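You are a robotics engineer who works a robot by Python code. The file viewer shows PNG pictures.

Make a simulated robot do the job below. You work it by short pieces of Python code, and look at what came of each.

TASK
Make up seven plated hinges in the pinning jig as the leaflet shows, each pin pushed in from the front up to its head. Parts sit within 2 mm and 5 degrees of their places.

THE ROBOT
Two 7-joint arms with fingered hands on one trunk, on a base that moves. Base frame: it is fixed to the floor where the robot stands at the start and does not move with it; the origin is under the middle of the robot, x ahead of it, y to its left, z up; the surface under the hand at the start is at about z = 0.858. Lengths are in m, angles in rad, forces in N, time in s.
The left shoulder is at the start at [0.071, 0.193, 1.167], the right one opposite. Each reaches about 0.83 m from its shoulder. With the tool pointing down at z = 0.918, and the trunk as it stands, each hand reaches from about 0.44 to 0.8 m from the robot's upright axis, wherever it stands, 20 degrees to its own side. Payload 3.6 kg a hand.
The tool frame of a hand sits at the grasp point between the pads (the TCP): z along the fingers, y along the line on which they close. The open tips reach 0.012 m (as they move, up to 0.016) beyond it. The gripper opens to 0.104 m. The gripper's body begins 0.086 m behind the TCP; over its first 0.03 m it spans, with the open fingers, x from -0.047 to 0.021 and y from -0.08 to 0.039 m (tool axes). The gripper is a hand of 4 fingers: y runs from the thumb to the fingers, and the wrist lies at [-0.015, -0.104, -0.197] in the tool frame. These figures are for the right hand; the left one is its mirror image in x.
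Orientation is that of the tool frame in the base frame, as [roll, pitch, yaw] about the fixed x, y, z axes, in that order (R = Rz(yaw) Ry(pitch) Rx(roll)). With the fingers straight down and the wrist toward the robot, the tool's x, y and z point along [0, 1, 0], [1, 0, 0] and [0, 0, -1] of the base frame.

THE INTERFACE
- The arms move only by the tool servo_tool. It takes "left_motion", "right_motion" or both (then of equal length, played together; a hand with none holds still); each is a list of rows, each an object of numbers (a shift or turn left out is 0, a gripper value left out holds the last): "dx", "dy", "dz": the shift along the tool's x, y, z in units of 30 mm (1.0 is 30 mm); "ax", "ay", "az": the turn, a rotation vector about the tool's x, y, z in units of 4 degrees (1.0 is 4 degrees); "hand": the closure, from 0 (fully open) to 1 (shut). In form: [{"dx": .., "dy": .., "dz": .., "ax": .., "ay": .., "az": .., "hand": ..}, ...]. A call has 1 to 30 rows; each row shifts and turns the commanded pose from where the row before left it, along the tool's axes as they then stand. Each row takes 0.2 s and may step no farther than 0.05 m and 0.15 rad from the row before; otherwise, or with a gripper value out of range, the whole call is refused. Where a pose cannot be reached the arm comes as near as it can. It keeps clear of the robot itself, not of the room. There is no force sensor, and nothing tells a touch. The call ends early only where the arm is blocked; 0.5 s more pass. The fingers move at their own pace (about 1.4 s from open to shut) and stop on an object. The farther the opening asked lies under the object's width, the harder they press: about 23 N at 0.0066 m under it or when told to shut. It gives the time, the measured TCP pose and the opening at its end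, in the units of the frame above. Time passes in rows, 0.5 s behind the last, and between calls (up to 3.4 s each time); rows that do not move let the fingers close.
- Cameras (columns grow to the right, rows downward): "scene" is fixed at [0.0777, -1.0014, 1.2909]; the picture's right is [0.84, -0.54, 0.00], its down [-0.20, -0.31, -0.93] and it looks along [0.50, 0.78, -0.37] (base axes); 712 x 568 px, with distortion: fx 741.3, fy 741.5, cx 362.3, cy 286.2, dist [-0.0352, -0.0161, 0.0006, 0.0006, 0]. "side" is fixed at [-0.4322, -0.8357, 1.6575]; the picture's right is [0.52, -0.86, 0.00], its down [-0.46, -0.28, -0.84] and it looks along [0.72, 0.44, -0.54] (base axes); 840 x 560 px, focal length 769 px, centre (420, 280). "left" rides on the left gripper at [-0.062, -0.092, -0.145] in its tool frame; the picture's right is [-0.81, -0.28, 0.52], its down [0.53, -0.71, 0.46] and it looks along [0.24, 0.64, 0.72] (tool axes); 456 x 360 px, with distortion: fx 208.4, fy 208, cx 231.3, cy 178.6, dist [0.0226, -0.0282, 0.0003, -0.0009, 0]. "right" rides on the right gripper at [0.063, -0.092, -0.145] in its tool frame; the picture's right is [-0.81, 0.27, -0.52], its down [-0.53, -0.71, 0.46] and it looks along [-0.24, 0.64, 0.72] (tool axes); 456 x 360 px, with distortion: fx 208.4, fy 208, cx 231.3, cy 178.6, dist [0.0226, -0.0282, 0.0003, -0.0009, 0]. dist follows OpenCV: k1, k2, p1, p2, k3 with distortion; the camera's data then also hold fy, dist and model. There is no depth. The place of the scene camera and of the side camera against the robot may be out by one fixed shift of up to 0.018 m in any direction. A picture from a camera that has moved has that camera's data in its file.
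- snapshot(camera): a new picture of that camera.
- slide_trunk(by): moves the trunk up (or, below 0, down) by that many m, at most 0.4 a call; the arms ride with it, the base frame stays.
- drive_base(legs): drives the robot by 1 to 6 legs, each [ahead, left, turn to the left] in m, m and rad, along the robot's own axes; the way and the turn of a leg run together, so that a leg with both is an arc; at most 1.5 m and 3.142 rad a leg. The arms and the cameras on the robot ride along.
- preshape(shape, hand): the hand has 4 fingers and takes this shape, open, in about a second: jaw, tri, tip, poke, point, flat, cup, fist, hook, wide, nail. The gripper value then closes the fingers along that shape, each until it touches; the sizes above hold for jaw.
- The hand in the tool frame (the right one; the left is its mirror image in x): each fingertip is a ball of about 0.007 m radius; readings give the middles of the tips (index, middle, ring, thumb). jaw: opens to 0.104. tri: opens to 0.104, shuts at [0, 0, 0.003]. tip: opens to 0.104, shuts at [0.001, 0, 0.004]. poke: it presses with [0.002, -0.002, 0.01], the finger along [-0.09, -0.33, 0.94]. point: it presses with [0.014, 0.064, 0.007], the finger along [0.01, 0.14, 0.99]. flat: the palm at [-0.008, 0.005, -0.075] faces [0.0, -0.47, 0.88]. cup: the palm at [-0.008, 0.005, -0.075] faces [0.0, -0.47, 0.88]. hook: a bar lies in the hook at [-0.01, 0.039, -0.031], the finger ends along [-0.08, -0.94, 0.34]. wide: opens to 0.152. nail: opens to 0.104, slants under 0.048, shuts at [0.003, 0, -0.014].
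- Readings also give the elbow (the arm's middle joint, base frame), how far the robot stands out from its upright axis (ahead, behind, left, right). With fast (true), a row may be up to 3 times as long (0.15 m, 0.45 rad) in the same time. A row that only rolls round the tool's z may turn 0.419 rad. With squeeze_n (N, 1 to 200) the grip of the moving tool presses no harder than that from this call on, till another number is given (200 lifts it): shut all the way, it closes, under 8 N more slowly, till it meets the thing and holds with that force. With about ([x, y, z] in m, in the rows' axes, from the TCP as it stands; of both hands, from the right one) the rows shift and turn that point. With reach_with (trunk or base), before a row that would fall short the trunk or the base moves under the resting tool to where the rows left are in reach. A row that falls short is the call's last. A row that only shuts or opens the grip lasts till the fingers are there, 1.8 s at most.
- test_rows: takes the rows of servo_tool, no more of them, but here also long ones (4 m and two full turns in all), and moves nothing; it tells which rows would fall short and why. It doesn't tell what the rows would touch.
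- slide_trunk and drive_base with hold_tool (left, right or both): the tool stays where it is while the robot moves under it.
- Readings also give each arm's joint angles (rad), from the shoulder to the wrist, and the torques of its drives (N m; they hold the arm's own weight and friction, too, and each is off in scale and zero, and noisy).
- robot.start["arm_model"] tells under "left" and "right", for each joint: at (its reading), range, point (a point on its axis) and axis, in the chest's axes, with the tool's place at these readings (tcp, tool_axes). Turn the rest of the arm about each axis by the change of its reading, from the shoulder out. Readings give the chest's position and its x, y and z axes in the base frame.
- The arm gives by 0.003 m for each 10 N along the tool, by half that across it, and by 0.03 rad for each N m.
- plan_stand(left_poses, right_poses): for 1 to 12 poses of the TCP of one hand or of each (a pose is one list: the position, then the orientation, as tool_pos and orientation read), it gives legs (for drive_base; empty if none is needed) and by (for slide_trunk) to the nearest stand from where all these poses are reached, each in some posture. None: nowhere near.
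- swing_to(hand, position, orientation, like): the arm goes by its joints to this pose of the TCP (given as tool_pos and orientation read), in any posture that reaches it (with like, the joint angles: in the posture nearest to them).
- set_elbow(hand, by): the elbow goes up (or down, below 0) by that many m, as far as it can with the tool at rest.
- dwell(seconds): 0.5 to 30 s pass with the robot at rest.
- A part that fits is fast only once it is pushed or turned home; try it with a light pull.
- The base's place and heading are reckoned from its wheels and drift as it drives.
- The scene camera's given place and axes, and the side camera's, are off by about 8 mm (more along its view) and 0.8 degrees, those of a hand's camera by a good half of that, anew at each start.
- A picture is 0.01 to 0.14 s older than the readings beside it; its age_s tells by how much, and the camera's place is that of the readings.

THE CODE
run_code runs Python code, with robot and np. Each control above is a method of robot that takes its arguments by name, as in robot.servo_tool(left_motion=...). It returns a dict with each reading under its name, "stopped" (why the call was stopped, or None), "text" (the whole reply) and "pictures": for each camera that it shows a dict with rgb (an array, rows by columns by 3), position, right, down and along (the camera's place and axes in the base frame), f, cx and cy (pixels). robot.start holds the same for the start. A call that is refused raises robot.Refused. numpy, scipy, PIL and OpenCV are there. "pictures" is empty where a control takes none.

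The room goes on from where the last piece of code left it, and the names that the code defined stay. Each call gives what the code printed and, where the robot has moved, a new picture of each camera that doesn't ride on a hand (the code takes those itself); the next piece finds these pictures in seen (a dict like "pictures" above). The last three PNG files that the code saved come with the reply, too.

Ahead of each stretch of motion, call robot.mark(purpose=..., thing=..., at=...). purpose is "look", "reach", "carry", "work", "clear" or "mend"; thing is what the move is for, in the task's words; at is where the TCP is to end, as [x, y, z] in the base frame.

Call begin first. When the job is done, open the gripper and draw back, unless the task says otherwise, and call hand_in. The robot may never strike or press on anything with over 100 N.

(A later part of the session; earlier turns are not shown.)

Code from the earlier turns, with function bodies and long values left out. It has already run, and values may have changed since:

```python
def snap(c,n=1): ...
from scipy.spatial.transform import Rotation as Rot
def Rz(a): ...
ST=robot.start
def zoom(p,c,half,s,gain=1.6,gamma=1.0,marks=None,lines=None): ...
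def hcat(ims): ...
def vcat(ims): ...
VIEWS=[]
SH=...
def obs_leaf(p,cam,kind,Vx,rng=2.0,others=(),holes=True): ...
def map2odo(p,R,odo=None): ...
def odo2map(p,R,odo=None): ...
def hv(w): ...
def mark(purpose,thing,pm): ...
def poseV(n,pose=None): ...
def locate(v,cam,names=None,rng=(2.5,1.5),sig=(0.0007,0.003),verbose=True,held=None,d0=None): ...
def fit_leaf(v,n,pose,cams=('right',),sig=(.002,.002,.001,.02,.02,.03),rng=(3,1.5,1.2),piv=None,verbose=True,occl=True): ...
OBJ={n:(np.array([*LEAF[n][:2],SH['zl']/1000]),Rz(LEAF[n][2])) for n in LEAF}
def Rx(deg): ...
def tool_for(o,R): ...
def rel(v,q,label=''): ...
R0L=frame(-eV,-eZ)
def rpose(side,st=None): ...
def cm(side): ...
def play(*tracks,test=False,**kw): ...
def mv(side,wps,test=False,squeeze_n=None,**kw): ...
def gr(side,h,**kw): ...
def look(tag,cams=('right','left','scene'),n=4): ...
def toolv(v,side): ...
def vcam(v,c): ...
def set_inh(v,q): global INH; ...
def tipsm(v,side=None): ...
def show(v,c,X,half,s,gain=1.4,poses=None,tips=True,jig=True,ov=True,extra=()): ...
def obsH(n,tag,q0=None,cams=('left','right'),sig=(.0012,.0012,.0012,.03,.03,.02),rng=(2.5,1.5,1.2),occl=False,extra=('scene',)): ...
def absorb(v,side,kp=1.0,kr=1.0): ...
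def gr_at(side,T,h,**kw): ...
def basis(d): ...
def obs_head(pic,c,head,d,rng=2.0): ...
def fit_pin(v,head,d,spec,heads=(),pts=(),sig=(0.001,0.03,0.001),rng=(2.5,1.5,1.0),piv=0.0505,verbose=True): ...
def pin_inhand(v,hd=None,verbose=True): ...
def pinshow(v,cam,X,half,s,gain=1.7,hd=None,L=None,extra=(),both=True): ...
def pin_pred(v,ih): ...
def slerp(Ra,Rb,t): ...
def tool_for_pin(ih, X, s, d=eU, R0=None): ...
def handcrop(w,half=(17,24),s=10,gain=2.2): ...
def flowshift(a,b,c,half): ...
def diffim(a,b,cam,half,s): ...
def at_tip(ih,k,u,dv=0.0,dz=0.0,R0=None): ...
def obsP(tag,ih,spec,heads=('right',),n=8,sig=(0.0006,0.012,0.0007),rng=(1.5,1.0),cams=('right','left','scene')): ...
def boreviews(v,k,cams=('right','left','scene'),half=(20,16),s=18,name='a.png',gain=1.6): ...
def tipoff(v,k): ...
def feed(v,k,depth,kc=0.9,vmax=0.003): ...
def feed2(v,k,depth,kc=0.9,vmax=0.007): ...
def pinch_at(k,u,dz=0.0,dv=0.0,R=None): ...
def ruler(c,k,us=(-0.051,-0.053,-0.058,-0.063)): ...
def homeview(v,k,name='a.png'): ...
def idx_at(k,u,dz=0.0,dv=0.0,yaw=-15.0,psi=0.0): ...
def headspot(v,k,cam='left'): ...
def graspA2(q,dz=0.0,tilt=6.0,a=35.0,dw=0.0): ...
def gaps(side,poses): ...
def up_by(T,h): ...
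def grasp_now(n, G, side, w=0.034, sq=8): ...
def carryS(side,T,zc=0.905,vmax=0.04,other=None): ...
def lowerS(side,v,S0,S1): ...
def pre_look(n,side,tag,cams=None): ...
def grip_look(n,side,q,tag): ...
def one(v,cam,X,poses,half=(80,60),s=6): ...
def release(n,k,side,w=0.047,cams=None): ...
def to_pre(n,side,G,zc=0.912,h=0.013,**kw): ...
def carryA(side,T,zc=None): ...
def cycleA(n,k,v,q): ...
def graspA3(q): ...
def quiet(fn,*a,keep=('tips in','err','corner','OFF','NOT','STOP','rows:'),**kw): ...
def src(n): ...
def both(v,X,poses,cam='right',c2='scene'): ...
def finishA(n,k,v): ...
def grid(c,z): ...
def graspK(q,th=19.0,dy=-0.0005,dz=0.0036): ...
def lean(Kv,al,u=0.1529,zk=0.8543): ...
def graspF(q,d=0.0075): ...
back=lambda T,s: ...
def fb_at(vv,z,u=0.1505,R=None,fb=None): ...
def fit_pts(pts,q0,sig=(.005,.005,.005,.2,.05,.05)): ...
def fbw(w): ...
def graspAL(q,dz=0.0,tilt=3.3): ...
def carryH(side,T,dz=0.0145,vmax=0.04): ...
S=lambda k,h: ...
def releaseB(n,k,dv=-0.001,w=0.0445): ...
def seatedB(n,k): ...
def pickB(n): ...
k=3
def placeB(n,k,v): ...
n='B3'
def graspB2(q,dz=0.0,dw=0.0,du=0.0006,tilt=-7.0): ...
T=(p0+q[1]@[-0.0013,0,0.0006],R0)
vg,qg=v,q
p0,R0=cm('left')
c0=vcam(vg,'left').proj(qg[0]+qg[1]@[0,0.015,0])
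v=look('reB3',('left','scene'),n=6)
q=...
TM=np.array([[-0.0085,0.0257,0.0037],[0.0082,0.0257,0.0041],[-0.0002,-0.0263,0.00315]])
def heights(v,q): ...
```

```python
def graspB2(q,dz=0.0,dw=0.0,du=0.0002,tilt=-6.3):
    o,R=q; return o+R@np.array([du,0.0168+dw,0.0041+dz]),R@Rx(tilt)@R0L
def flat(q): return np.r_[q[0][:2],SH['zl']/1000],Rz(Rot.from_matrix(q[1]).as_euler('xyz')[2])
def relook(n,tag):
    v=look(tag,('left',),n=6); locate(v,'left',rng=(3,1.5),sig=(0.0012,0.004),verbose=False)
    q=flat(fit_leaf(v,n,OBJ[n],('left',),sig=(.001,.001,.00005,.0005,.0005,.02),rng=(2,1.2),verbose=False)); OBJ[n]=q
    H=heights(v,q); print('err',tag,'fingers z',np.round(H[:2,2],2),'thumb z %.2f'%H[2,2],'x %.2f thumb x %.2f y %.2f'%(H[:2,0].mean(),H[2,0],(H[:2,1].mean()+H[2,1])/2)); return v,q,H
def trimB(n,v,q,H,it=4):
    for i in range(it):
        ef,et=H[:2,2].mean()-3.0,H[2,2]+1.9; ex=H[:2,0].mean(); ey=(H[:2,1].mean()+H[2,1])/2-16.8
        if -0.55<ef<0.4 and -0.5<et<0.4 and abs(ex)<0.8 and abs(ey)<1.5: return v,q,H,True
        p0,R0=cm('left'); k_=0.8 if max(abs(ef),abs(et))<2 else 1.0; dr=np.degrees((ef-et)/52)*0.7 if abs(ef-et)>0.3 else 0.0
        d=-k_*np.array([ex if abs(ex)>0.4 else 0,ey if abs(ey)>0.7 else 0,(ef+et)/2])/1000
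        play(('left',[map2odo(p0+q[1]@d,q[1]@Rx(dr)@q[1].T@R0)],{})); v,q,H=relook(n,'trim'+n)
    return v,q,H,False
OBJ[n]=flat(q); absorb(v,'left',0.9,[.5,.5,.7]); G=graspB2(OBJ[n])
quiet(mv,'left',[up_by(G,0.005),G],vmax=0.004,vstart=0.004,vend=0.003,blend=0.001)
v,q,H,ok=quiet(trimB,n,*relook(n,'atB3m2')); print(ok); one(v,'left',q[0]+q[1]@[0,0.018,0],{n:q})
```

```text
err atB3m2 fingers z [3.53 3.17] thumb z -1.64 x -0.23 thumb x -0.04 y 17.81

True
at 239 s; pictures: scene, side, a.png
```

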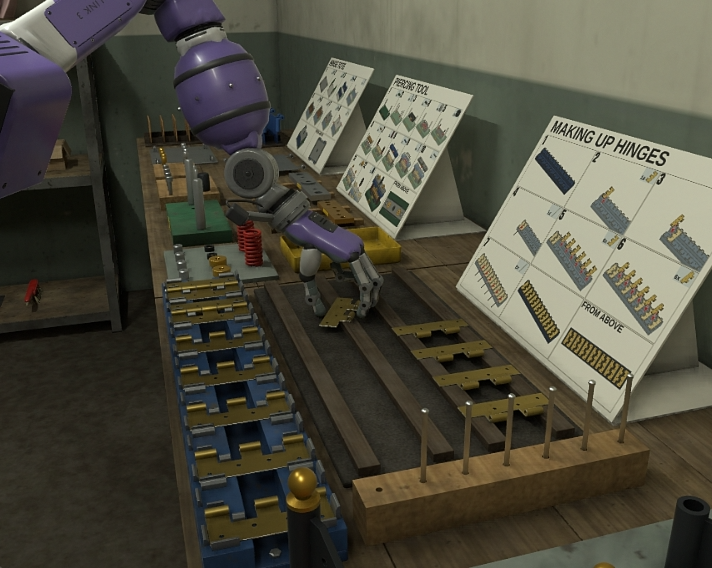

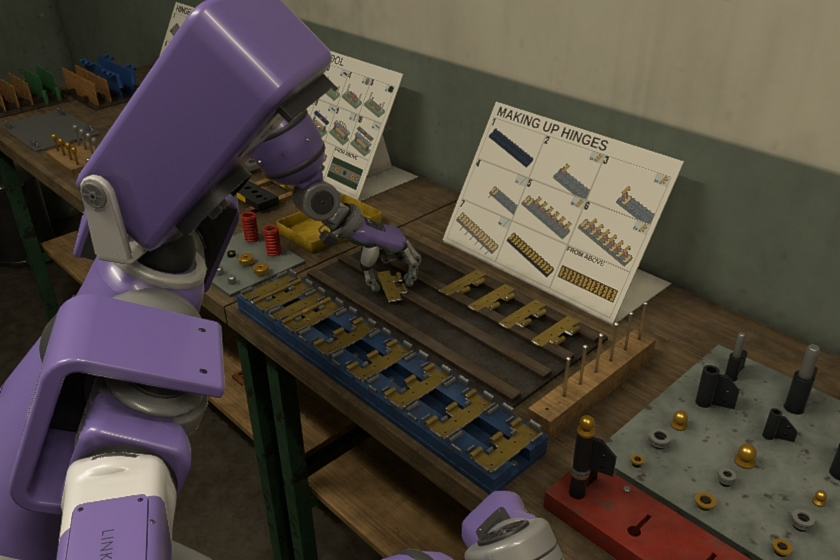

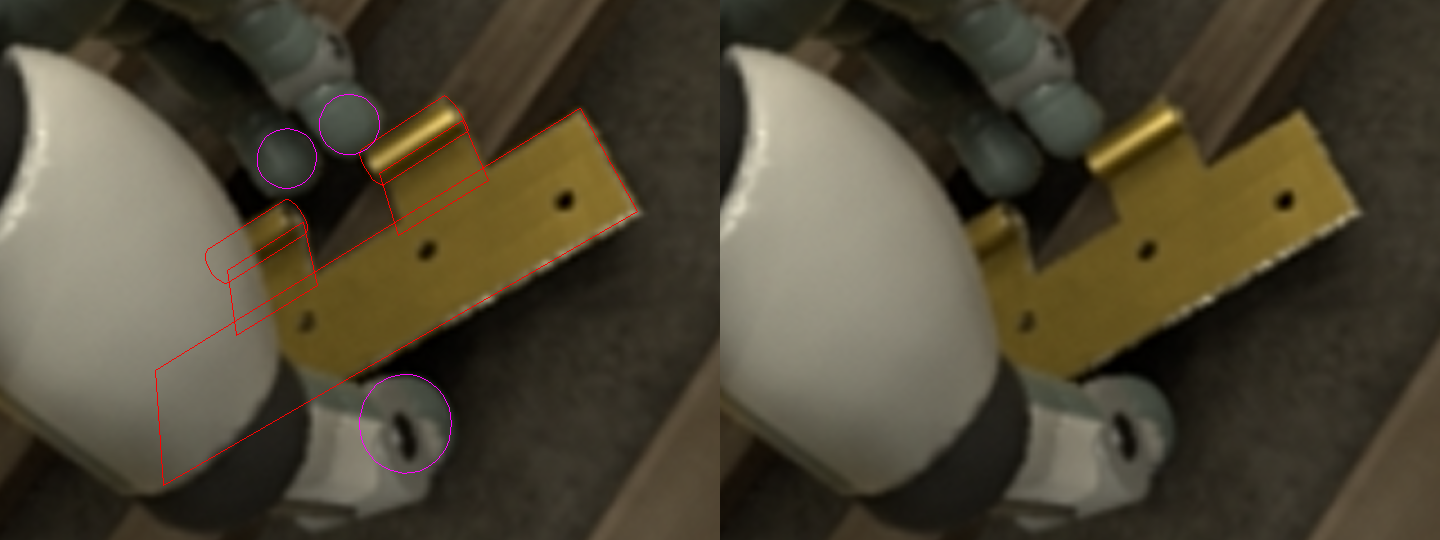

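```python
def nobs(v,n,q,cam='left',rg=1.2):
    return len(obs_leaf(v[cam],vcam(v,cam),n[0],poseV(n,q),rg,others=[]))
def closeB(n,q):
    gr('left',hv(0.034),squeeze_n=8)
    vg,qg=grip_look(n,'left',q,'grip'+n); H=heights(vg,qg); print('err grip',np.round(H,1).tolist(),round(ST['left_grip_width']*1000,1),nobs(vg,n,qg))
    ih0=(INH[0].copy(),INH[1].copy())
    if not(0.0362<ST['left_grip_width']<0.041 and nobs(vg,n,qg)>70): print('GRIP OFF'); return vg,qg,False,show(vg,'left',qg[0]+qg[1]@[0,0.018,0],(80,60),4,poses={n:qg},gain=1.6)
    absorb(vg,'left',0.7,[.2,.2,.5]); p0,R0=cm('left'); mark('carry','two-knuckle leaf',tool_for(*S(k,0.0055))[0])
    mv('left',[(p0+[0,0,0.006],R0)],vmax=0.004,vstart=0.003,vend=0.003)
    v,q=obsH(n,'lift'+n,cams=('left',),sig=(.0007,.0007,.0007,.02,.015,.02),rng=(3,1.5,1.2),extra=()); H=heights(v,q)
    dr=(INH[0]-ih0[0])*1000; print('err lift',np.round(H,1).tolist(),round(ST['left_grip_width']*1000,1),nobs(v,n,q),'drift',np.round(dr,2))
    c0=vcam(vg,'left').proj(qg[0]+qg[1]@[0,0.015,0]); im=hcat([zoom(x['left'],c0,(60,55),5,1.7) for x in (vg,v)])
    return v,q,(0.0362<ST['left_grip_width'] and nobs(v,n,q)>70 and np.abs(dr).max()<1.0),im
v,q,ok,im=quiet(closeB,n,q); print(ok); im.save('a.png')
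```

```text
tips in leaf frame  [[-9.3, -9.9, 4.2], [7.8, -9.5, 4.4], [-0.2, 41.9, -1.4]]
err grip [[-9.1, -9.3, 4.0], [7.6, -9.7, 3.5], [0.2, 42.2, -1.7]] 37.2 98
  tips in leaf frame  [[-6.6, -3.7, 3.2], [11.3, -3.8, 4.2], [0.5, 31.0, 2.1]]
err lift [[-5.9, -10.4, 4.0], [10.8, -10.2, 3.5], [1.8, 41.5, -1.0]] 29.3 64 drift [-2.84 -0.78  0.1 ]
False
at 241 s; pictures: scene, side, a.png
```

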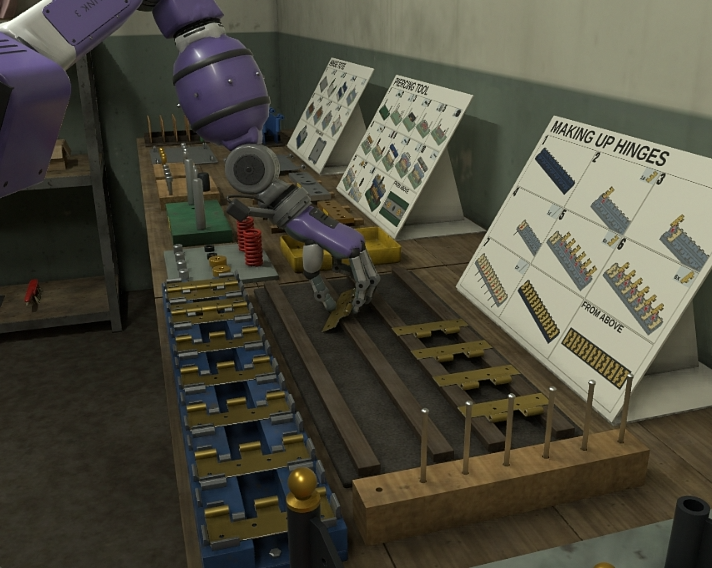

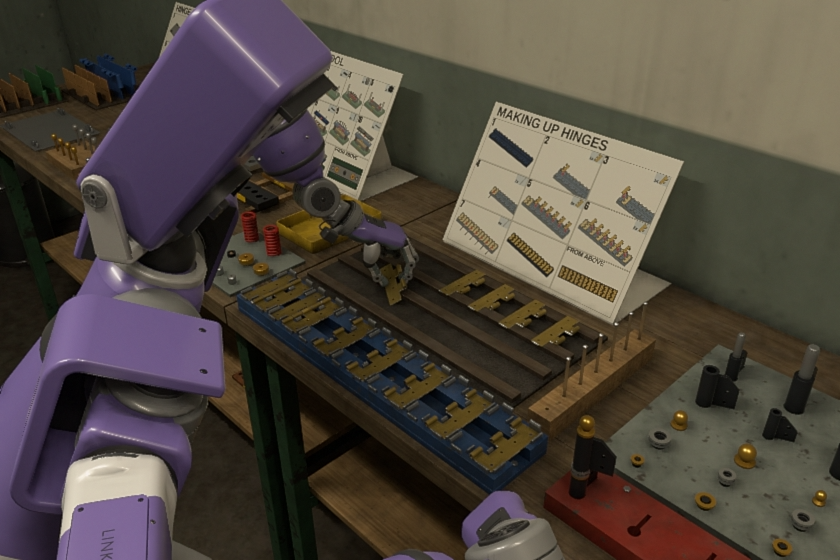

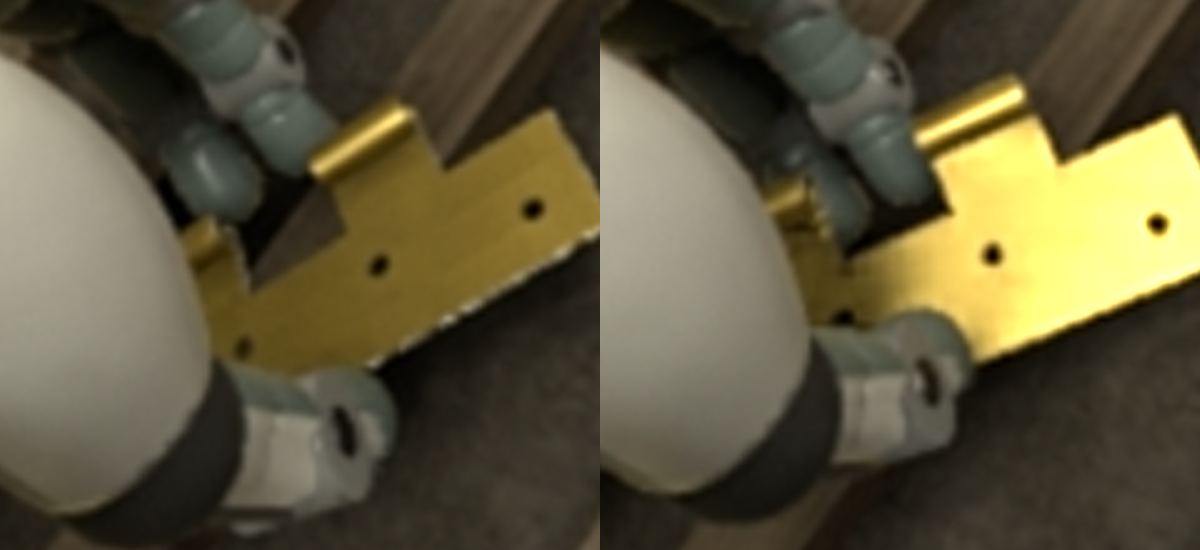

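```python
v=look('rolledB3',('left','scene','side'),n=8); locate(v,'left',rng=(3,1.5),sig=(0.001,0.004))
best=None
for ro in (-12,-20,-28):
    R=Rz(np.radians(58))@Rx(ro); c=np.array([0.180,0.152,0.874]); q0=(c-R@[0,0.02,0],R)
    qq=fit_leaf(v,n,q0,('left','scene','side'),sig=(.004,.004,.004,.15,.1,.1),rng=(6,4,2,1.2),occl=False); m=nobs(v,n,qq)+nobs(v,n,qq,'scene')
    if best is None or m>best[0]: best=(m,qq)
q=best[1]; print(best[0],np.degrees(Rot.from_matrix(q[1]).as_euler('xyz'))); rel(v,q); print(tipsm(v)); print(np.round(poseV(n,q)[:8]*1000,1))
X=q[0]+q[1]@[0,0.018,0]
vcat([hcat([show(v,c,X,h,s,poses={n:q},gain=1.6,jig=False),show(v,c,X,h,s,ov=False,gain=1.6)]) for c,h,s in (('left',(80,55),4.5),('scene',(36,28),10),('side',(36,28),10))]).save('a.png')
```

```text
left seen-prior mm [-0.02 -0.02 -0.02] mrad [ 2.3 -1.   0.6] sd [0.15 0.27 0.37 1.24 2.62 1.22] n 10 294 rms 0.93
B3 at [193.93 140.33 884.77] deg [-20.65 -23.42  54.97] | moved [-0.26 -1.15  1.4 ] [ -0.06 -19.18  -0.6 ] sd [0.16 0.11 0.22 0.63 0.98 0.26] {'left': 135, 'scene': 36, 'side': 56} rms 1.36
B3 at [193.84 140.35 884.92] deg [-21.   -23.64  54.9 ] | moved [-0.28 -1.15  1.43] [  3.97 -12.76   0.08] sd [0.16 0.11 0.21 0.62 0.96 0.27] {'left': 135, 'scene': 36, 'side': 56} rms 1.35
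B3 at [193.78 140.34 885.03] deg [-21.25 -23.8   54.82] | moved [-0.29 -1.16  1.45] [ 8.03 -6.24  0.74] sd [0.16 0.11 0.21 0.61 0.95 0.27] {'left': 134, 'scene': 36, 'side': 56} rms 1.34
169 [-29.11195885 -10.11351261  58.84344328]
  tips in leaf frame  [[-5.5, 0.8, -7.2], [12.4, 1.9, -8.8], [0.8, 32.3, 7.7]]
[[194.0, 135.3, 877.5], [203.1, 150.7, 878.7], [167.7, 158.9, 876.3]]
[[158.7 104.  869.9]
 [158.7 104.  870. ]
 [141.7 116.8 858.3]
 [141.6 116.8 858.4]
 [210.8 190.1 887.9]
 [210.7 190.1 888. ]
 [193.7 202.9 876.2]
 [193.7 202.9 876.3]]
at 241 s; pictures: a.png
```

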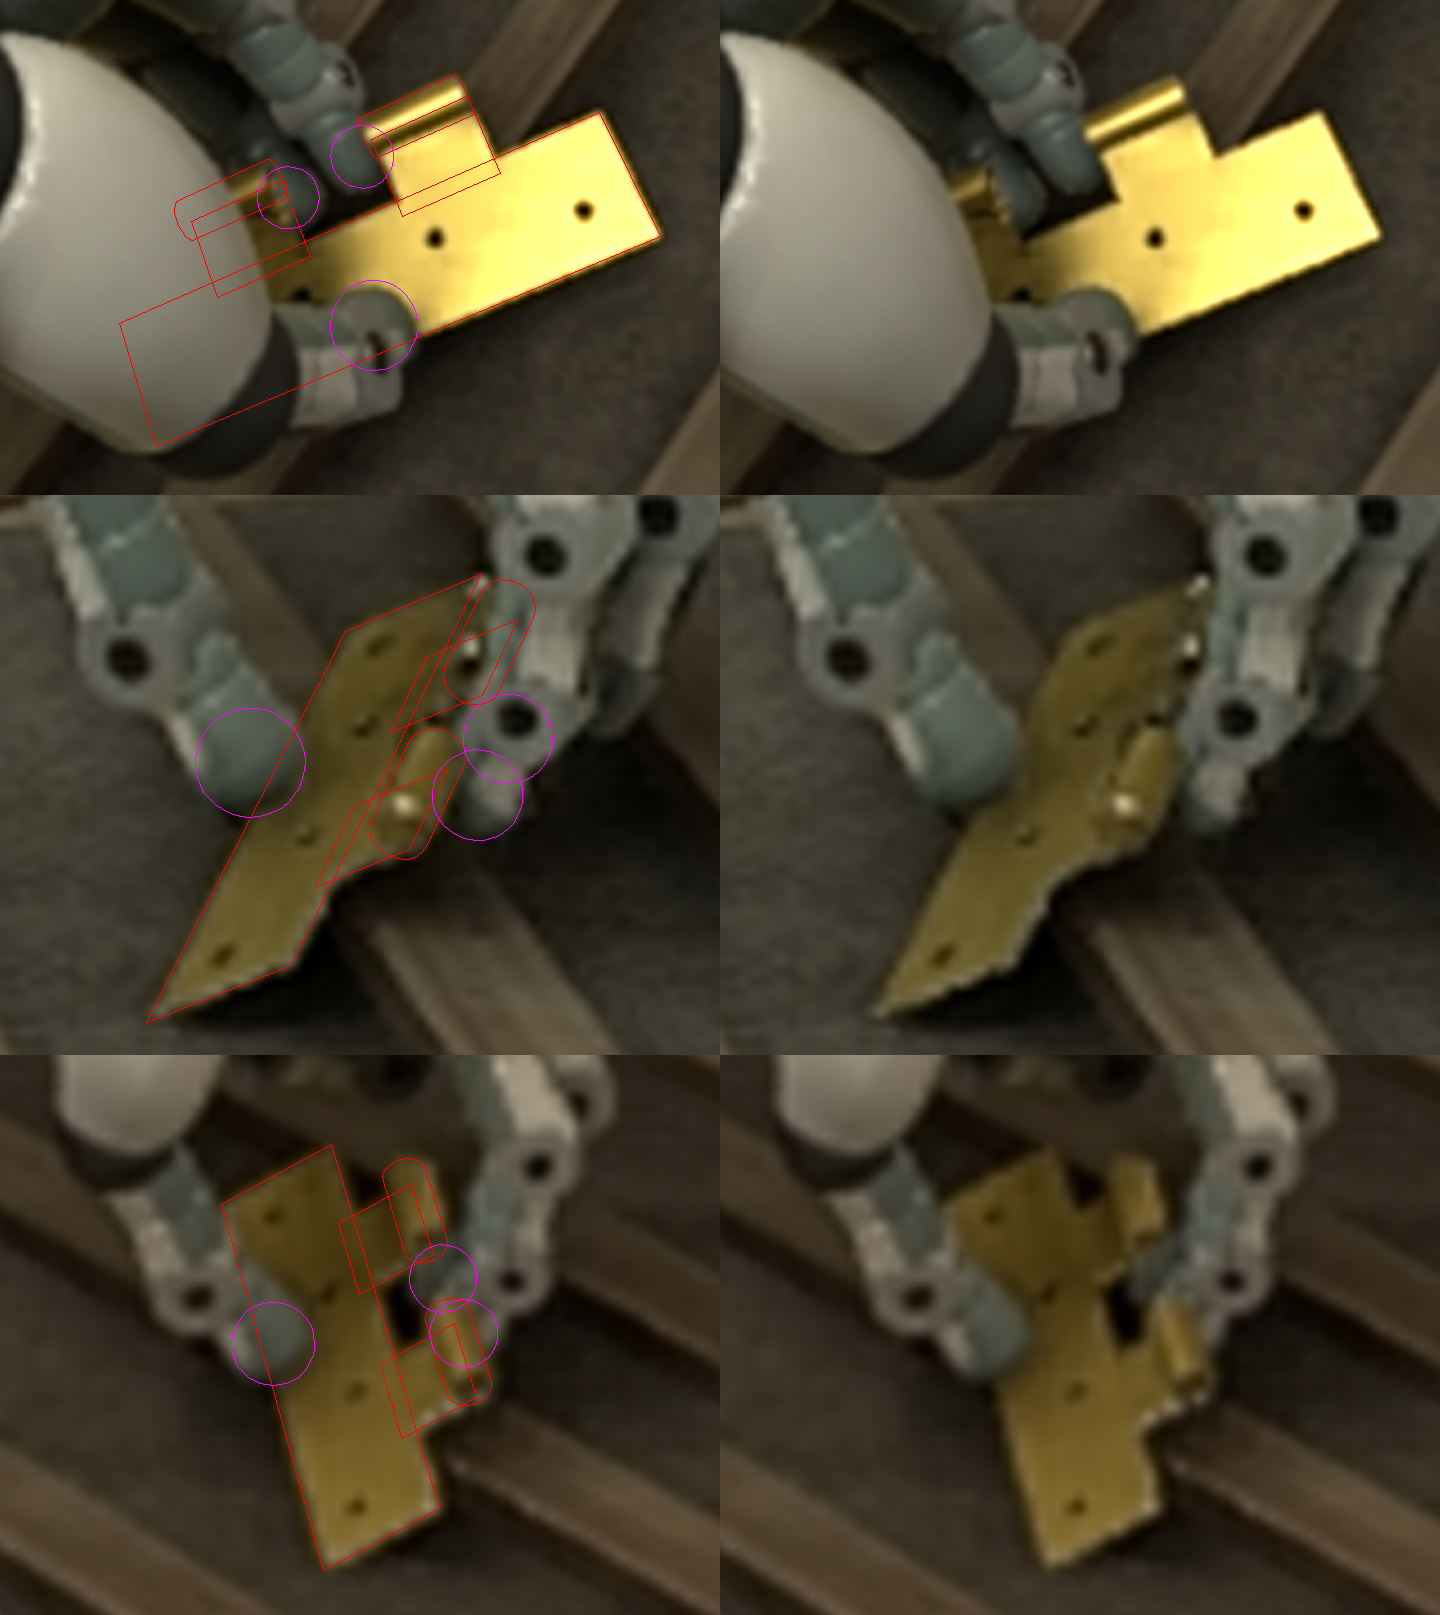

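```python
p0,R0=cm('left'); mark('mend','two-knuckle leaf',p0); Rl=Rz(np.radians(58))
poses=[map2odo(p0+Rl@[0,0,dz],R0) for dz in (0,0,-0.0005,-0.001,-0.0015)]
play(('left',poses,{i:hv(w) for i,w in enumerate((0.036,0.040,0.044,0.048,0.052))}))
v=look('settleB3',('left','scene','side'),n=6); locate(v,'left',rng=(3,1.5),sig=(0.001,0.004))
def search_leaf(v,n,inits,cams=('left','scene','side')):
    best=None
    for q0 in inits:
        qq=fit_leaf(v,n,q0,cams,sig=(.004,.004,.003,.1,.1,.1),rng=(6,4,2,1.2),occl=False,verbose=False); m=sum(nobs(v,n,qq,c) for c in cams)
        if best is None or m>best[0]: best=(m,qq)
    print('obs',best[0],np.round(best[1][0]*1000,1),np.round(np.degrees(Rot.from_matrix(best[1][1]).as_euler('xyz')),1)); return best[1]
q=search_leaf(v,n,[(np.array([0.196+du,0.143,0.869]),Rz(np.radians(y))) for du in (-0.004,0.003) for y in (53,62)]); rel(v,q)
X=q[0]+q[1]@[0,0.018,0]
vcat([hcat([show(v,c,X,h,s,poses={n:q},gain=1.6,jig=False),show(v,c,X,h,s,ov=False,gain=1.6)]) for c,h,s in (('left',(80,55),4.5),('scene',(36,28),10))]).save('a.png')
```

```text
left t 243.3 tcp [182.7 138.6 879.4] meas-cmd mm [  1.  -14.1   1.6] mrad [  7.1  -4.3 -19.1] width 50.7 elbow [-0.02  0.28  1.32]
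   q [0.01, 2.28, -0.51, 2.08, 2.44, 0.38, -0.28] tips [[-8.7, 33.6, 3.8], [9.0, 32.5, 4.2], [-0.4, -33.8, 2.7]]
left seen-prior mm [ 0.02 -0.02  0.53] mrad [ 2.1 -2.3  0.5] sd [0.15 0.28 0.37 1.21 2.6  1.29] n 9 285 rms 0.96
obs 202 [193.3 144.4 868.5] [ 0.8 -0.2 63.3]
  tips in leaf frame  [[-8.1, -19.1, 9.9], [9.6, -19.0, 9.5], [3.5, 47.3, 2.7]]
at 243 s; pictures: scene, side, a.png
```

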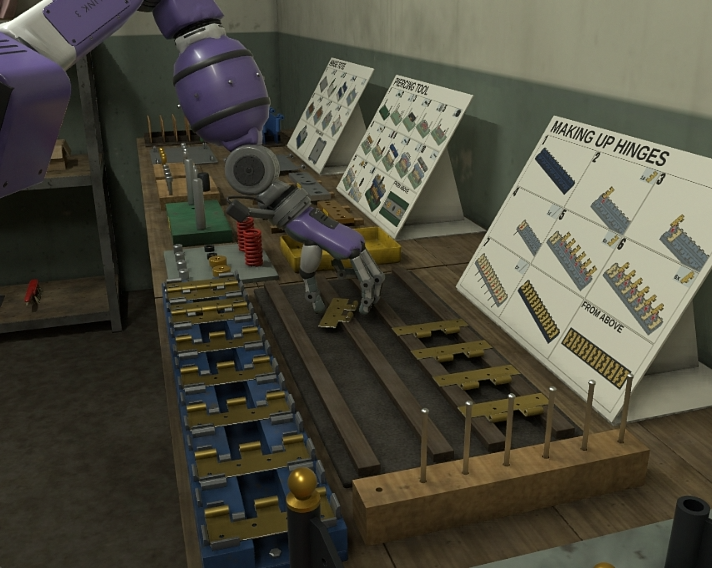

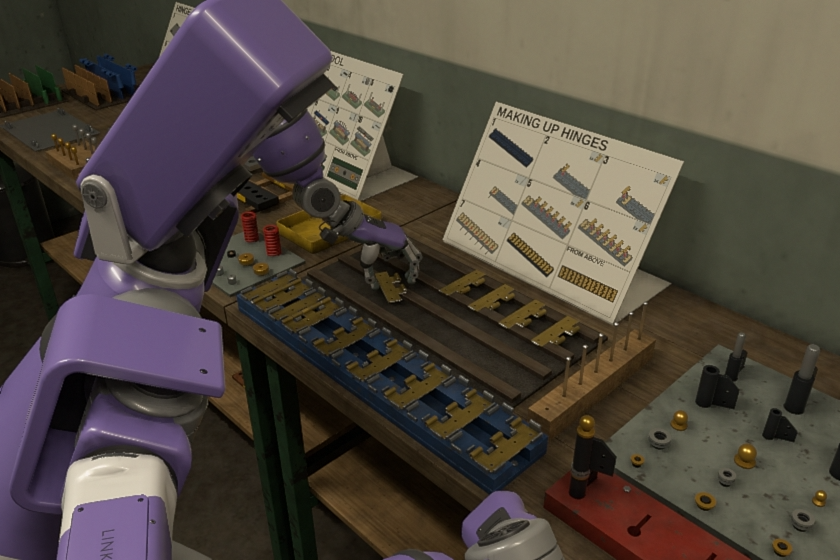

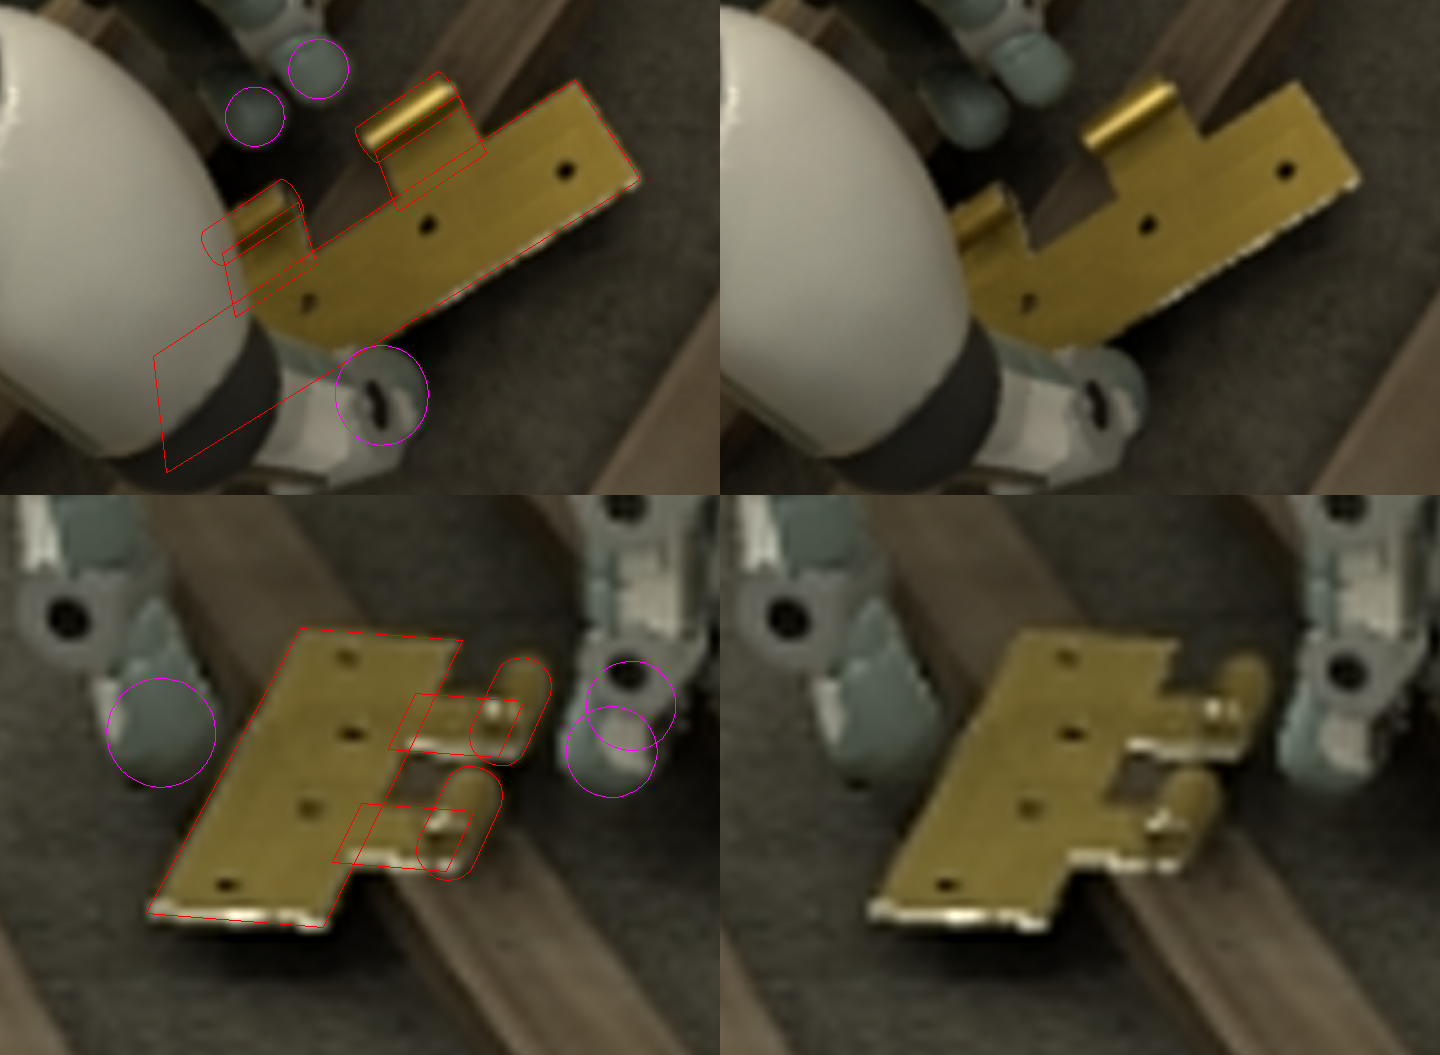

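```python
ZF,ZT=3.3,-3.0
def graspB2(q,dz=0.0,dw=0.0,du=0.0002):
    tilt=-(np.degrees(np.arcsin((ZF-ZT)/52))+0.83); z=ZT+3.12+26.3*np.sin(np.radians(-tilt))
    o,R=q; return o+R@np.array([du,0.0168+dw,z/1000+dz]),R@Rx(tilt)@R0L
def trimB(n,v,q,H,it=4,dw=0.0):
    for i in range(it):
        ef,et=H[:2,2].mean()-ZF,H[2,2]-ZT; ex=H[:2,0].mean(); ey=(H[:2,1].mean()+H[2,1])/2-16.8-dw*1000
        if -0.6<ef<0.6 and -0.55<et<0.35 and abs(ex)<0.8 and abs(ey)<1.5: return v,q,H,True
        p0,R0=cm('left'); k_=0.8 if max(abs(ef),abs(et))<2 else 1.0; dr=np.degrees((ef-et)/52)*0.7 if abs(ef-et)>0.4 else 0.0
        d=-k_*np.array([ex if abs(ex)>0.4 else 0,ey if abs(ey)>0.7 else 0,(ef+et)/2])/1000
        play(('left',[map2odo(p0+q[1]@d,q[1]@Rx(dr)@q[1].T@R0)],{})); v,q,H=relook(n,'trim'+n)
    return v,q,H,False
OBJ[n]=flat(q); absorb(v,'left',0.9,[.5,.5,.7]); G=graspB2(OBJ[n],dw=-0.001); mark('mend','two-knuckle leaf',G[0])
p0,R0=cm('left')
quiet(mv,'left',[(np.r_[G[0][:2],p0[2]-0.001],G[1]),G],vmax=0.004,vstart=0.004,vend=0.003,blend=0.001,hand=hv(0.047),hand_at=0.9)
v,q,H,ok=quiet(lambda:trimB(n,*relook(n,'atB3m3'),dw=-0.001)); print(ok)
if ok:
    gr('left',hv(0.034),squeeze_n=8)
    vg,qg=grip_look(n,'left',q,'grip'+n); print(np.round(heights(vg,qg),1).tolist(),nobs(vg,n,qg)); vg['scene']=snap('scene',10)
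    X=qg[0]+qg[1]@[0,0.018,0]
    vcat([hcat([show(vg,c,X,h,s,poses={n:qg},gain=1.6,jig=False),show(vg,c,X,h,s,ov=False,gain=1.6)]) for c,h,s in (('left',(80,55),4.5),('scene',(36,28),10))]).save('a.png')
```

```text
err atB3m3 fingers z [4.05 3.69] thumb z -2.44 x 0.03 thumb x 0.05 y 15.15
err trimB3 fingers z [4.01 3.65] thumb z -2.41 x -0.04 thumb x 0.03 y 15.00
err trimB3 fingers z [4.23 3.87] thumb z -2.22 x 0.56 thumb x 0.45 y 15.26
err trimB3 fingers z [4.17 3.81] thumb z -2.30 x 0.53 thumb x 0.34 y 15.22
err trimB3 fingers z [4.43 4.08] thumb z -1.96 x -0.42 thumb x -0.53 y 15.27
False
at 246 s; pictures: scene, side
```

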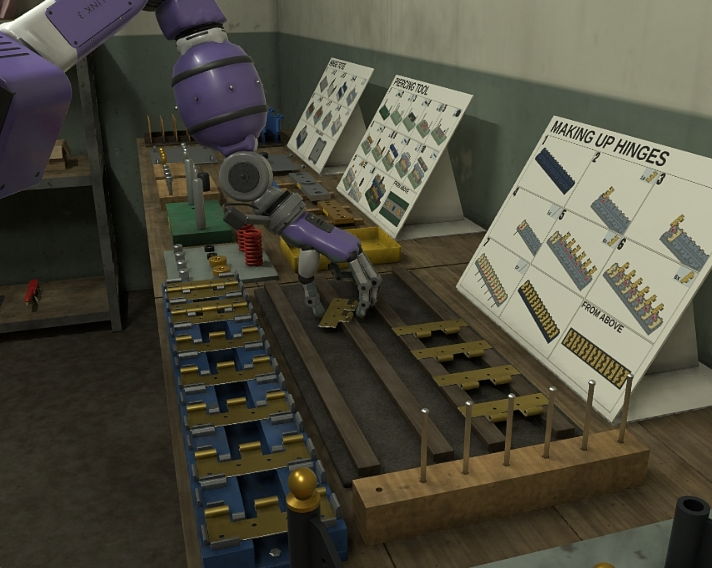

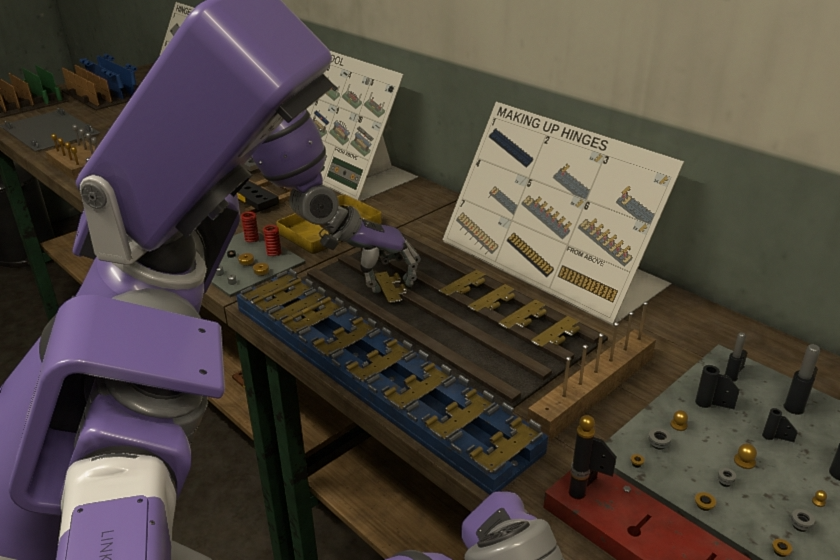

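```python
for vv in VIEWS[-7:]:
    s=vv['st']; p,R=rpose('left',s); pm,Rm=odo2map(p,R); c=vv['cmds']['left']
    print(vv['tag'],'cmd z %.1f meas z %.1f seen z %.1f'%(c[0][2]*1000,pm[2]*1000,toolv(vv,'left')[0][2]*1000),'chest',s['chest position'],'q',np.round(s['left_joint angles'],3).tolist(),'tq',s['left_joint torques'],(np.array(s['left_fingertips'])[[0,1,3]]*1000).round(1).tolist())
print(robot.start['arm_model']['left']['range']); print(ST['text'][:200])
v['scene']=snap('scene',12); v['side']=snap('side',12); X=q[0]+q[1]@[0,0.018,0]
vcat([hcat([show(v,c,X,h,s,poses={n:q},gain=2.0,jig=False),show(v,c,X,h,s,ov=False,gain=2.0)]) for c,h,s in (('scene',(36,28),10),('side',(36,28),10))]).save('a.png')
```

```text
rolledB3 cmd z 879.3 meas z 880.0 seen z 879.2 chest [-0.0075, -0.2032, 1.1766] q [0.017, 2.281, -0.511, 2.082, 2.443, 0.375, -0.281] tq [9.07, 9.42, 3.65, -1.65, -0.07, 0.8, 0.08] [[-9.1, 19.0, 3.8], [8.8, 19.4, 2.7], [-1.5, -15.5, 1.2]]
settleB3 cmd z 877.8 meas z 879.4 seen z 878.3 chest [-0.0076, -0.2032, 1.1766] q [0.014, 2.279, -0.51, 2.082, 2.443, 0.379, -0.283] tq [8.79, 8.87, 3.51, -1.5, -0.07, 0.77, 0.08] [[-8.7, 33.6, 3.8], [9.0, 32.5, 4.2], [-0.4, -33.8, 2.7]]
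atB3m3 cmd z 872.8 meas z 873.7 seen z 873.4 chest [-0.0078, -0.2031, 1.1766] q [-0.033, 2.3, -0.504, 2.112, 2.51, 0.476, -0.291] tq [7.79, 8.71, 2.82, -1.04, 0.0, 0.3, 0.1] [[-8.8, 30.1, 3.8], [9.2, 30.1, 4.2], [-0.4, -30.4, 3.8]]
trimB3 cmd z 872.4 meas z 873.7 seen z 873.4 chest [-0.0077, -0.2032, 1.1766] q [-0.033, 2.3, -0.504, 2.112, 2.51, 0.475, -0.291] tq [8.03, 8.54, 2.19, -0.63, -0.06, 0.13, 0.08] [[-8.8, 30.1, 3.8], [9.1, 31.1, 4.9], [-0.4, -30.4, 3.8]]
trimB3 cmd z 871.9 meas z 873.8 seen z 873.6 chest [-0.0078, -0.2033, 1.1766] q [-0.031, 2.3, -0.506, 2.112, 2.506, 0.473, -0.29] tq [7.24, 7.78, 1.89, -0.62, -0.03, 0.09, 0.01] [[-8.8, 30.1, 3.8], [9.1, 31.1, 4.9], [-0.4, -30.4, 3.8]]
trimB3 cmd z 871.3 meas z 873.8 seen z 873.5 chest [-0.0078, -0.2033, 1.1766] q [-0.031, 2.3, -0.506, 2.112, 2.508, 0.475, -0.29] tq [6.5, 8.25, 2.09, -0.11, 0.02, 0.09, -0.05] [[-8.8, 30.1, 3.8], [9.1, 31.1, 4.9], [-0.4, -30.7, 2.8]]
trimB3 cmd z 870.8 meas z 874.2 seen z 873.8 chest [-0.0082, -0.2033, 1.1767] q [-0.033, 2.304, -0.503, 2.112, 2.51, 0.473, -0.29] tq [5.53, 7.74, 1.74, -0.44, 0.04, -0.29, 0.02] [[-8.8, 30.1, 3.8], [9.1, 31.1, 4.9], [0.6, -30.6, 3.0]]
[[-1.15192, 2.96706], [-0.40143, 2.56563], [-2.56563, 2.56563], [0.03491, 2.51327], [-2.86234, 2.86234], [-2.00713, 2.00713], [-3.00197, 3.00197]]
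time_s: 246.2
left_tool_pos: [0.5568, -0.1783, 0.8742]
left_orientation: [3.008, -0.006, 0.833]
left_grip_width: 0.0461
left_shape: tri
left_fingertips: [[-0.0088, 0.0301, 0.0038], [0.0091, 0.0311, 0.
at 246 s; pictures: a.png
```

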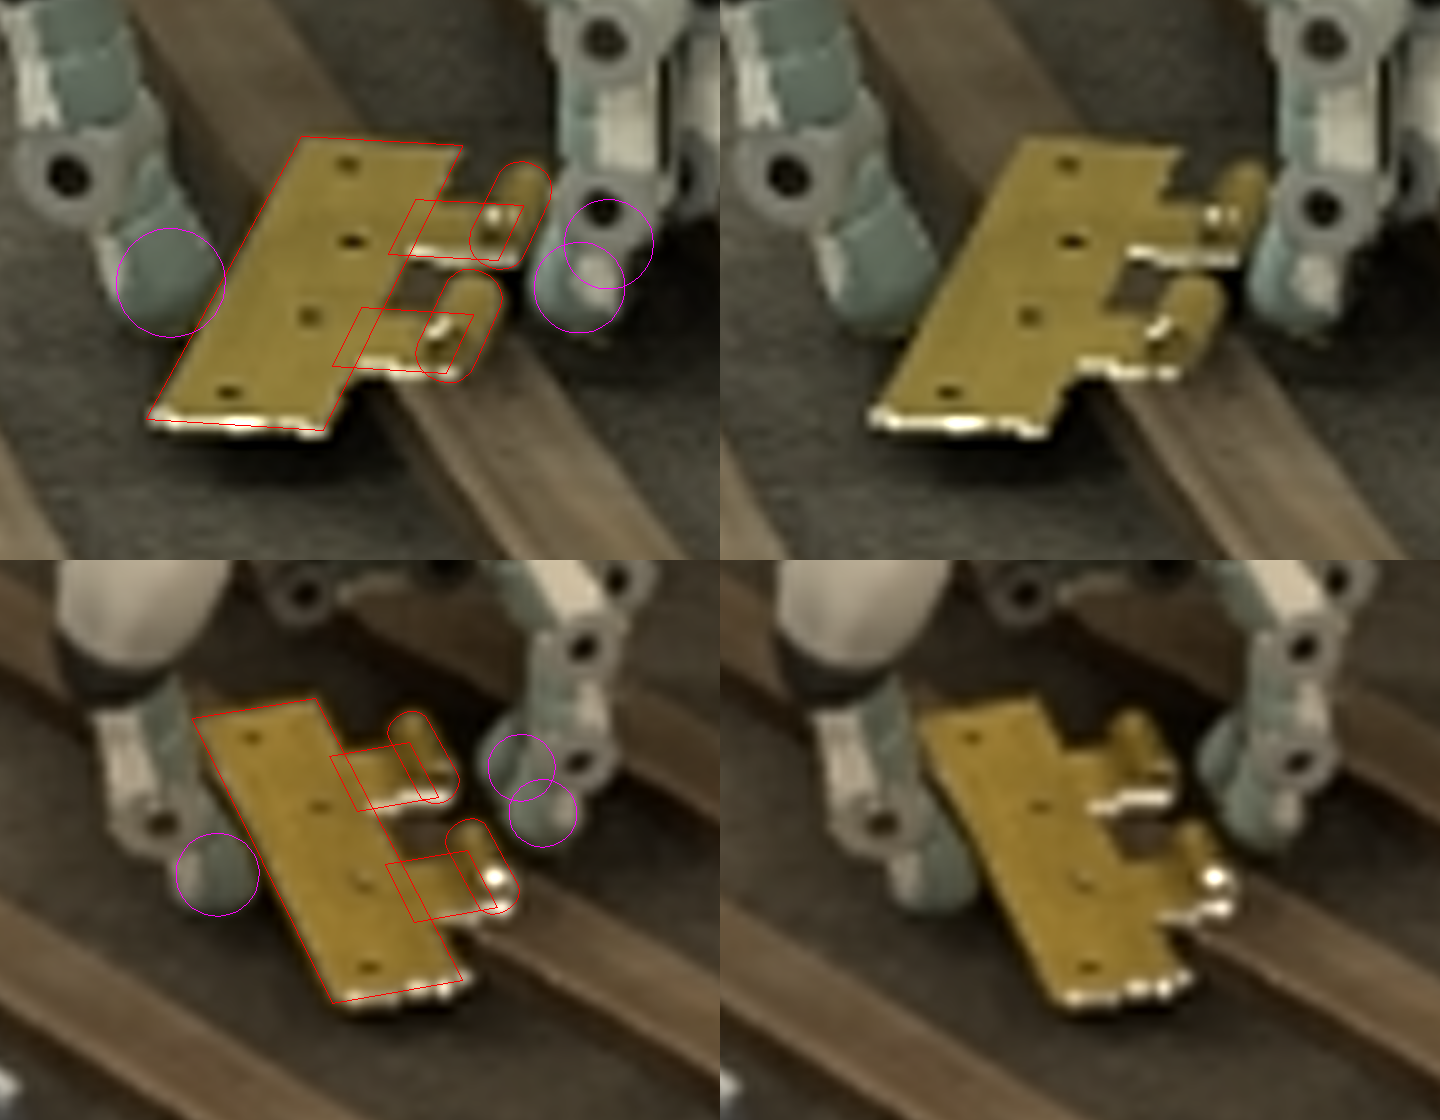

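```python
p0,R0=cm('left'); play(('left',[map2odo(p0+[0,0,0.0021],R0)],{}))
v,q,H=relook(n,'atB3m4'); print(ST['left_joint torques'])
if H[2,2]<-2.05 and abs(H[:2,0].mean())<0.9:
    gr('left',hv(0.034),squeeze_n=8)
    vg,qg=grip_look(n,'left',q,'grip'+n); print(np.round(heights(vg,qg),1).tolist(),nobs(vg,n,qg),ST['left_joint torques']); vg['scene']=snap('scene',10)
    X=qg[0]+qg[1]@[0,0.018,0]
    vcat([hcat([show(vg,c,X,h,s,poses={n:qg},gain=1.6,jig=False),show(vg,c,X,h,s,ov=False,gain=1.6)]) for c,h,s in (('left',(80,55),4.5),('scene',(36,28),10))]).save('a.png')
```

```text
left t 246.7 tcp [179.7 138.8 875.6] meas-cmd mm [  1.4 -12.4   2.7] mrad [  6.3  -0.3 -19.2] width 47.7 elbow [-0.02  0.27  1.32]
   q [-0.03, 2.3, -0.51, 2.12, 2.51, 0.48, -0.29] tips [[-8.8, 30.1, 3.8], [9.1, 31.1, 4.9], [0.5, -33.2, 3.2]]
err atB3m4 fingers z [4.51 4.15] thumb z -1.85 x 0.08 thumb x -0.22 y 16.28
[7.84, 7.86, 2.26, -0.45, -0.15, 0.38, 0.01]
at 247 s; pictures: scene, side
```

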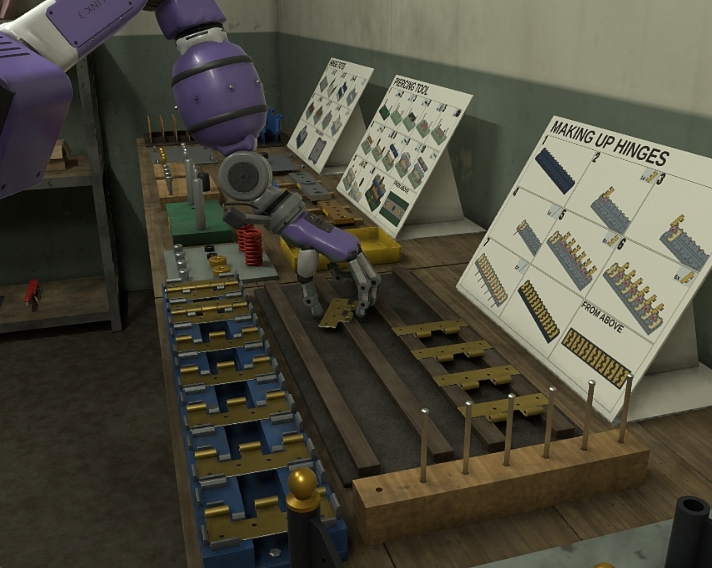

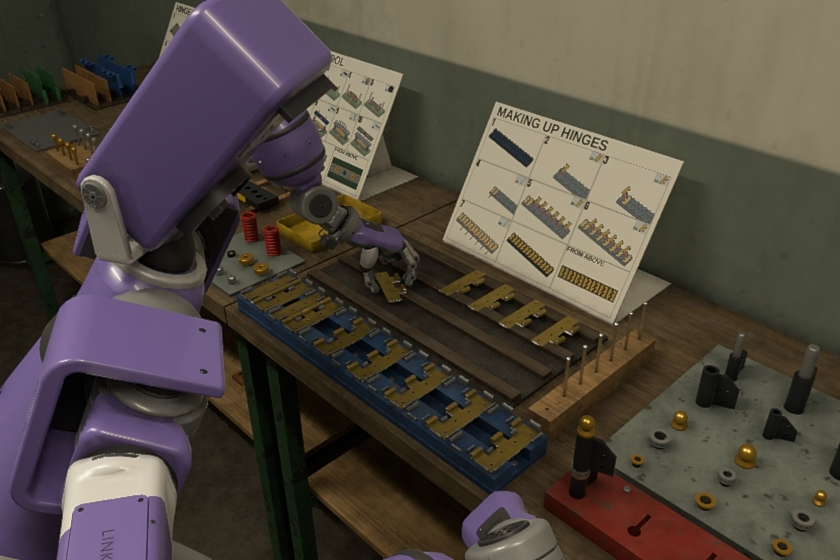

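```python
p0,R0=cm('left'); sh=q[1]@[0,0.0003,0]
play(('left',[map2odo(p0+sh+[0,0,dz],R0) for dz in (0.0022,0.0022,0.0012,0.0003)],{0:hv(0.0435)}))
v,q,H=relook(n,'atB3m5'); print(ST['left_joint torques'])
if H[2,2]<-2.05 and abs(H[:2,0].mean())<0.9:
    gr('left',hv(0.034),squeeze_n=8)
    vg,qg=grip_look(n,'left',q,'grip'+n); print(np.round(heights(vg,qg),1).tolist(),nobs(vg,n,qg),ST['left_joint torques']); vg['scene']=snap('scene',10)
    X=qg[0]+qg[1]@[0,0.018,0]
    vcat([hcat([show(vg,c,X,h,s,poses={n:qg},gain=1.6,jig=False),show(vg,c,X,h,s,ov=False,gain=1.6)]) for c,h,s in (('left',(80,55),4.5),('scene',(36,28),10))]).save('a.png')
```

```text
left t 247.9 tcp [179.4 138.8 875.3] meas-cmd mm [  1.4 -12.5   2.1] mrad [  8.1  -1.2 -19.2] width 44.8 elbow [-0.02  0.27  1.32]
   q [-0.03, 2.3, -0.51, 2.12, 2.51, 0.48, -0.29] tips [[-8.7, 28.9, 4.4], [8.1, 29.0, 3.6], [-0.3, -30.9, 2.5]]
err atB3m5 fingers z [4.02 3.66] thumb z -2.59 x 0.08 thumb x -0.14 y 16.77
[8.42, 8.7, 3.16, -1.2, -0.09, 0.7, 0.08]
left t 249.0 tcp [179.5 138.7 875.1] meas-cmd mm [  1.5 -12.6   1.9] mrad [  8.1  -1.2 -19.2] width 36.9 elbow [-0.01  0.27  1.32]
   q [-0.03, 2.3, -0.51, 2.12, 2.51, 0.48, -0.29] tips [[-7.6, 26.2, 4.0], [9.2, 26.6, 4.2], [0.4, -25.7, 3.2]]
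left seen-prior mm [0.51 0.46 0.17] mrad [ 1.6 -1.5  1. ] sd [0.14 0.27 0.37 1.24 2.56 1.25] n 12 270 rms 0.97
B3 at [193.55 144.29 868.76] deg [ 0.31  0.05 64.37] | moved [-0.12 -0.36 -0.29] [0.22 0.19 1.25] sd [0.37 0.2  0.44 0.6  0.41 0.52] {'left': 98} rms 1.26
  tips in leaf frame  [[-7.8, -9.6, 4.2], [9.0, -10.3, 4.1], [1.1, 41.7, -2.3]]
  in hand [ 0.03 15.98  6.81] [ 8.1   0.06 -0.97]
[[-8.7, -9.0, 4.4], [8.0, -9.4, 4.1], [0.5, 42.4, -2.3]] 98 [8.6, 8.62, 3.01, -1.18, -0.08, 0.65, 0.08]
at 249 s; pictures: scene, side, a.png
```

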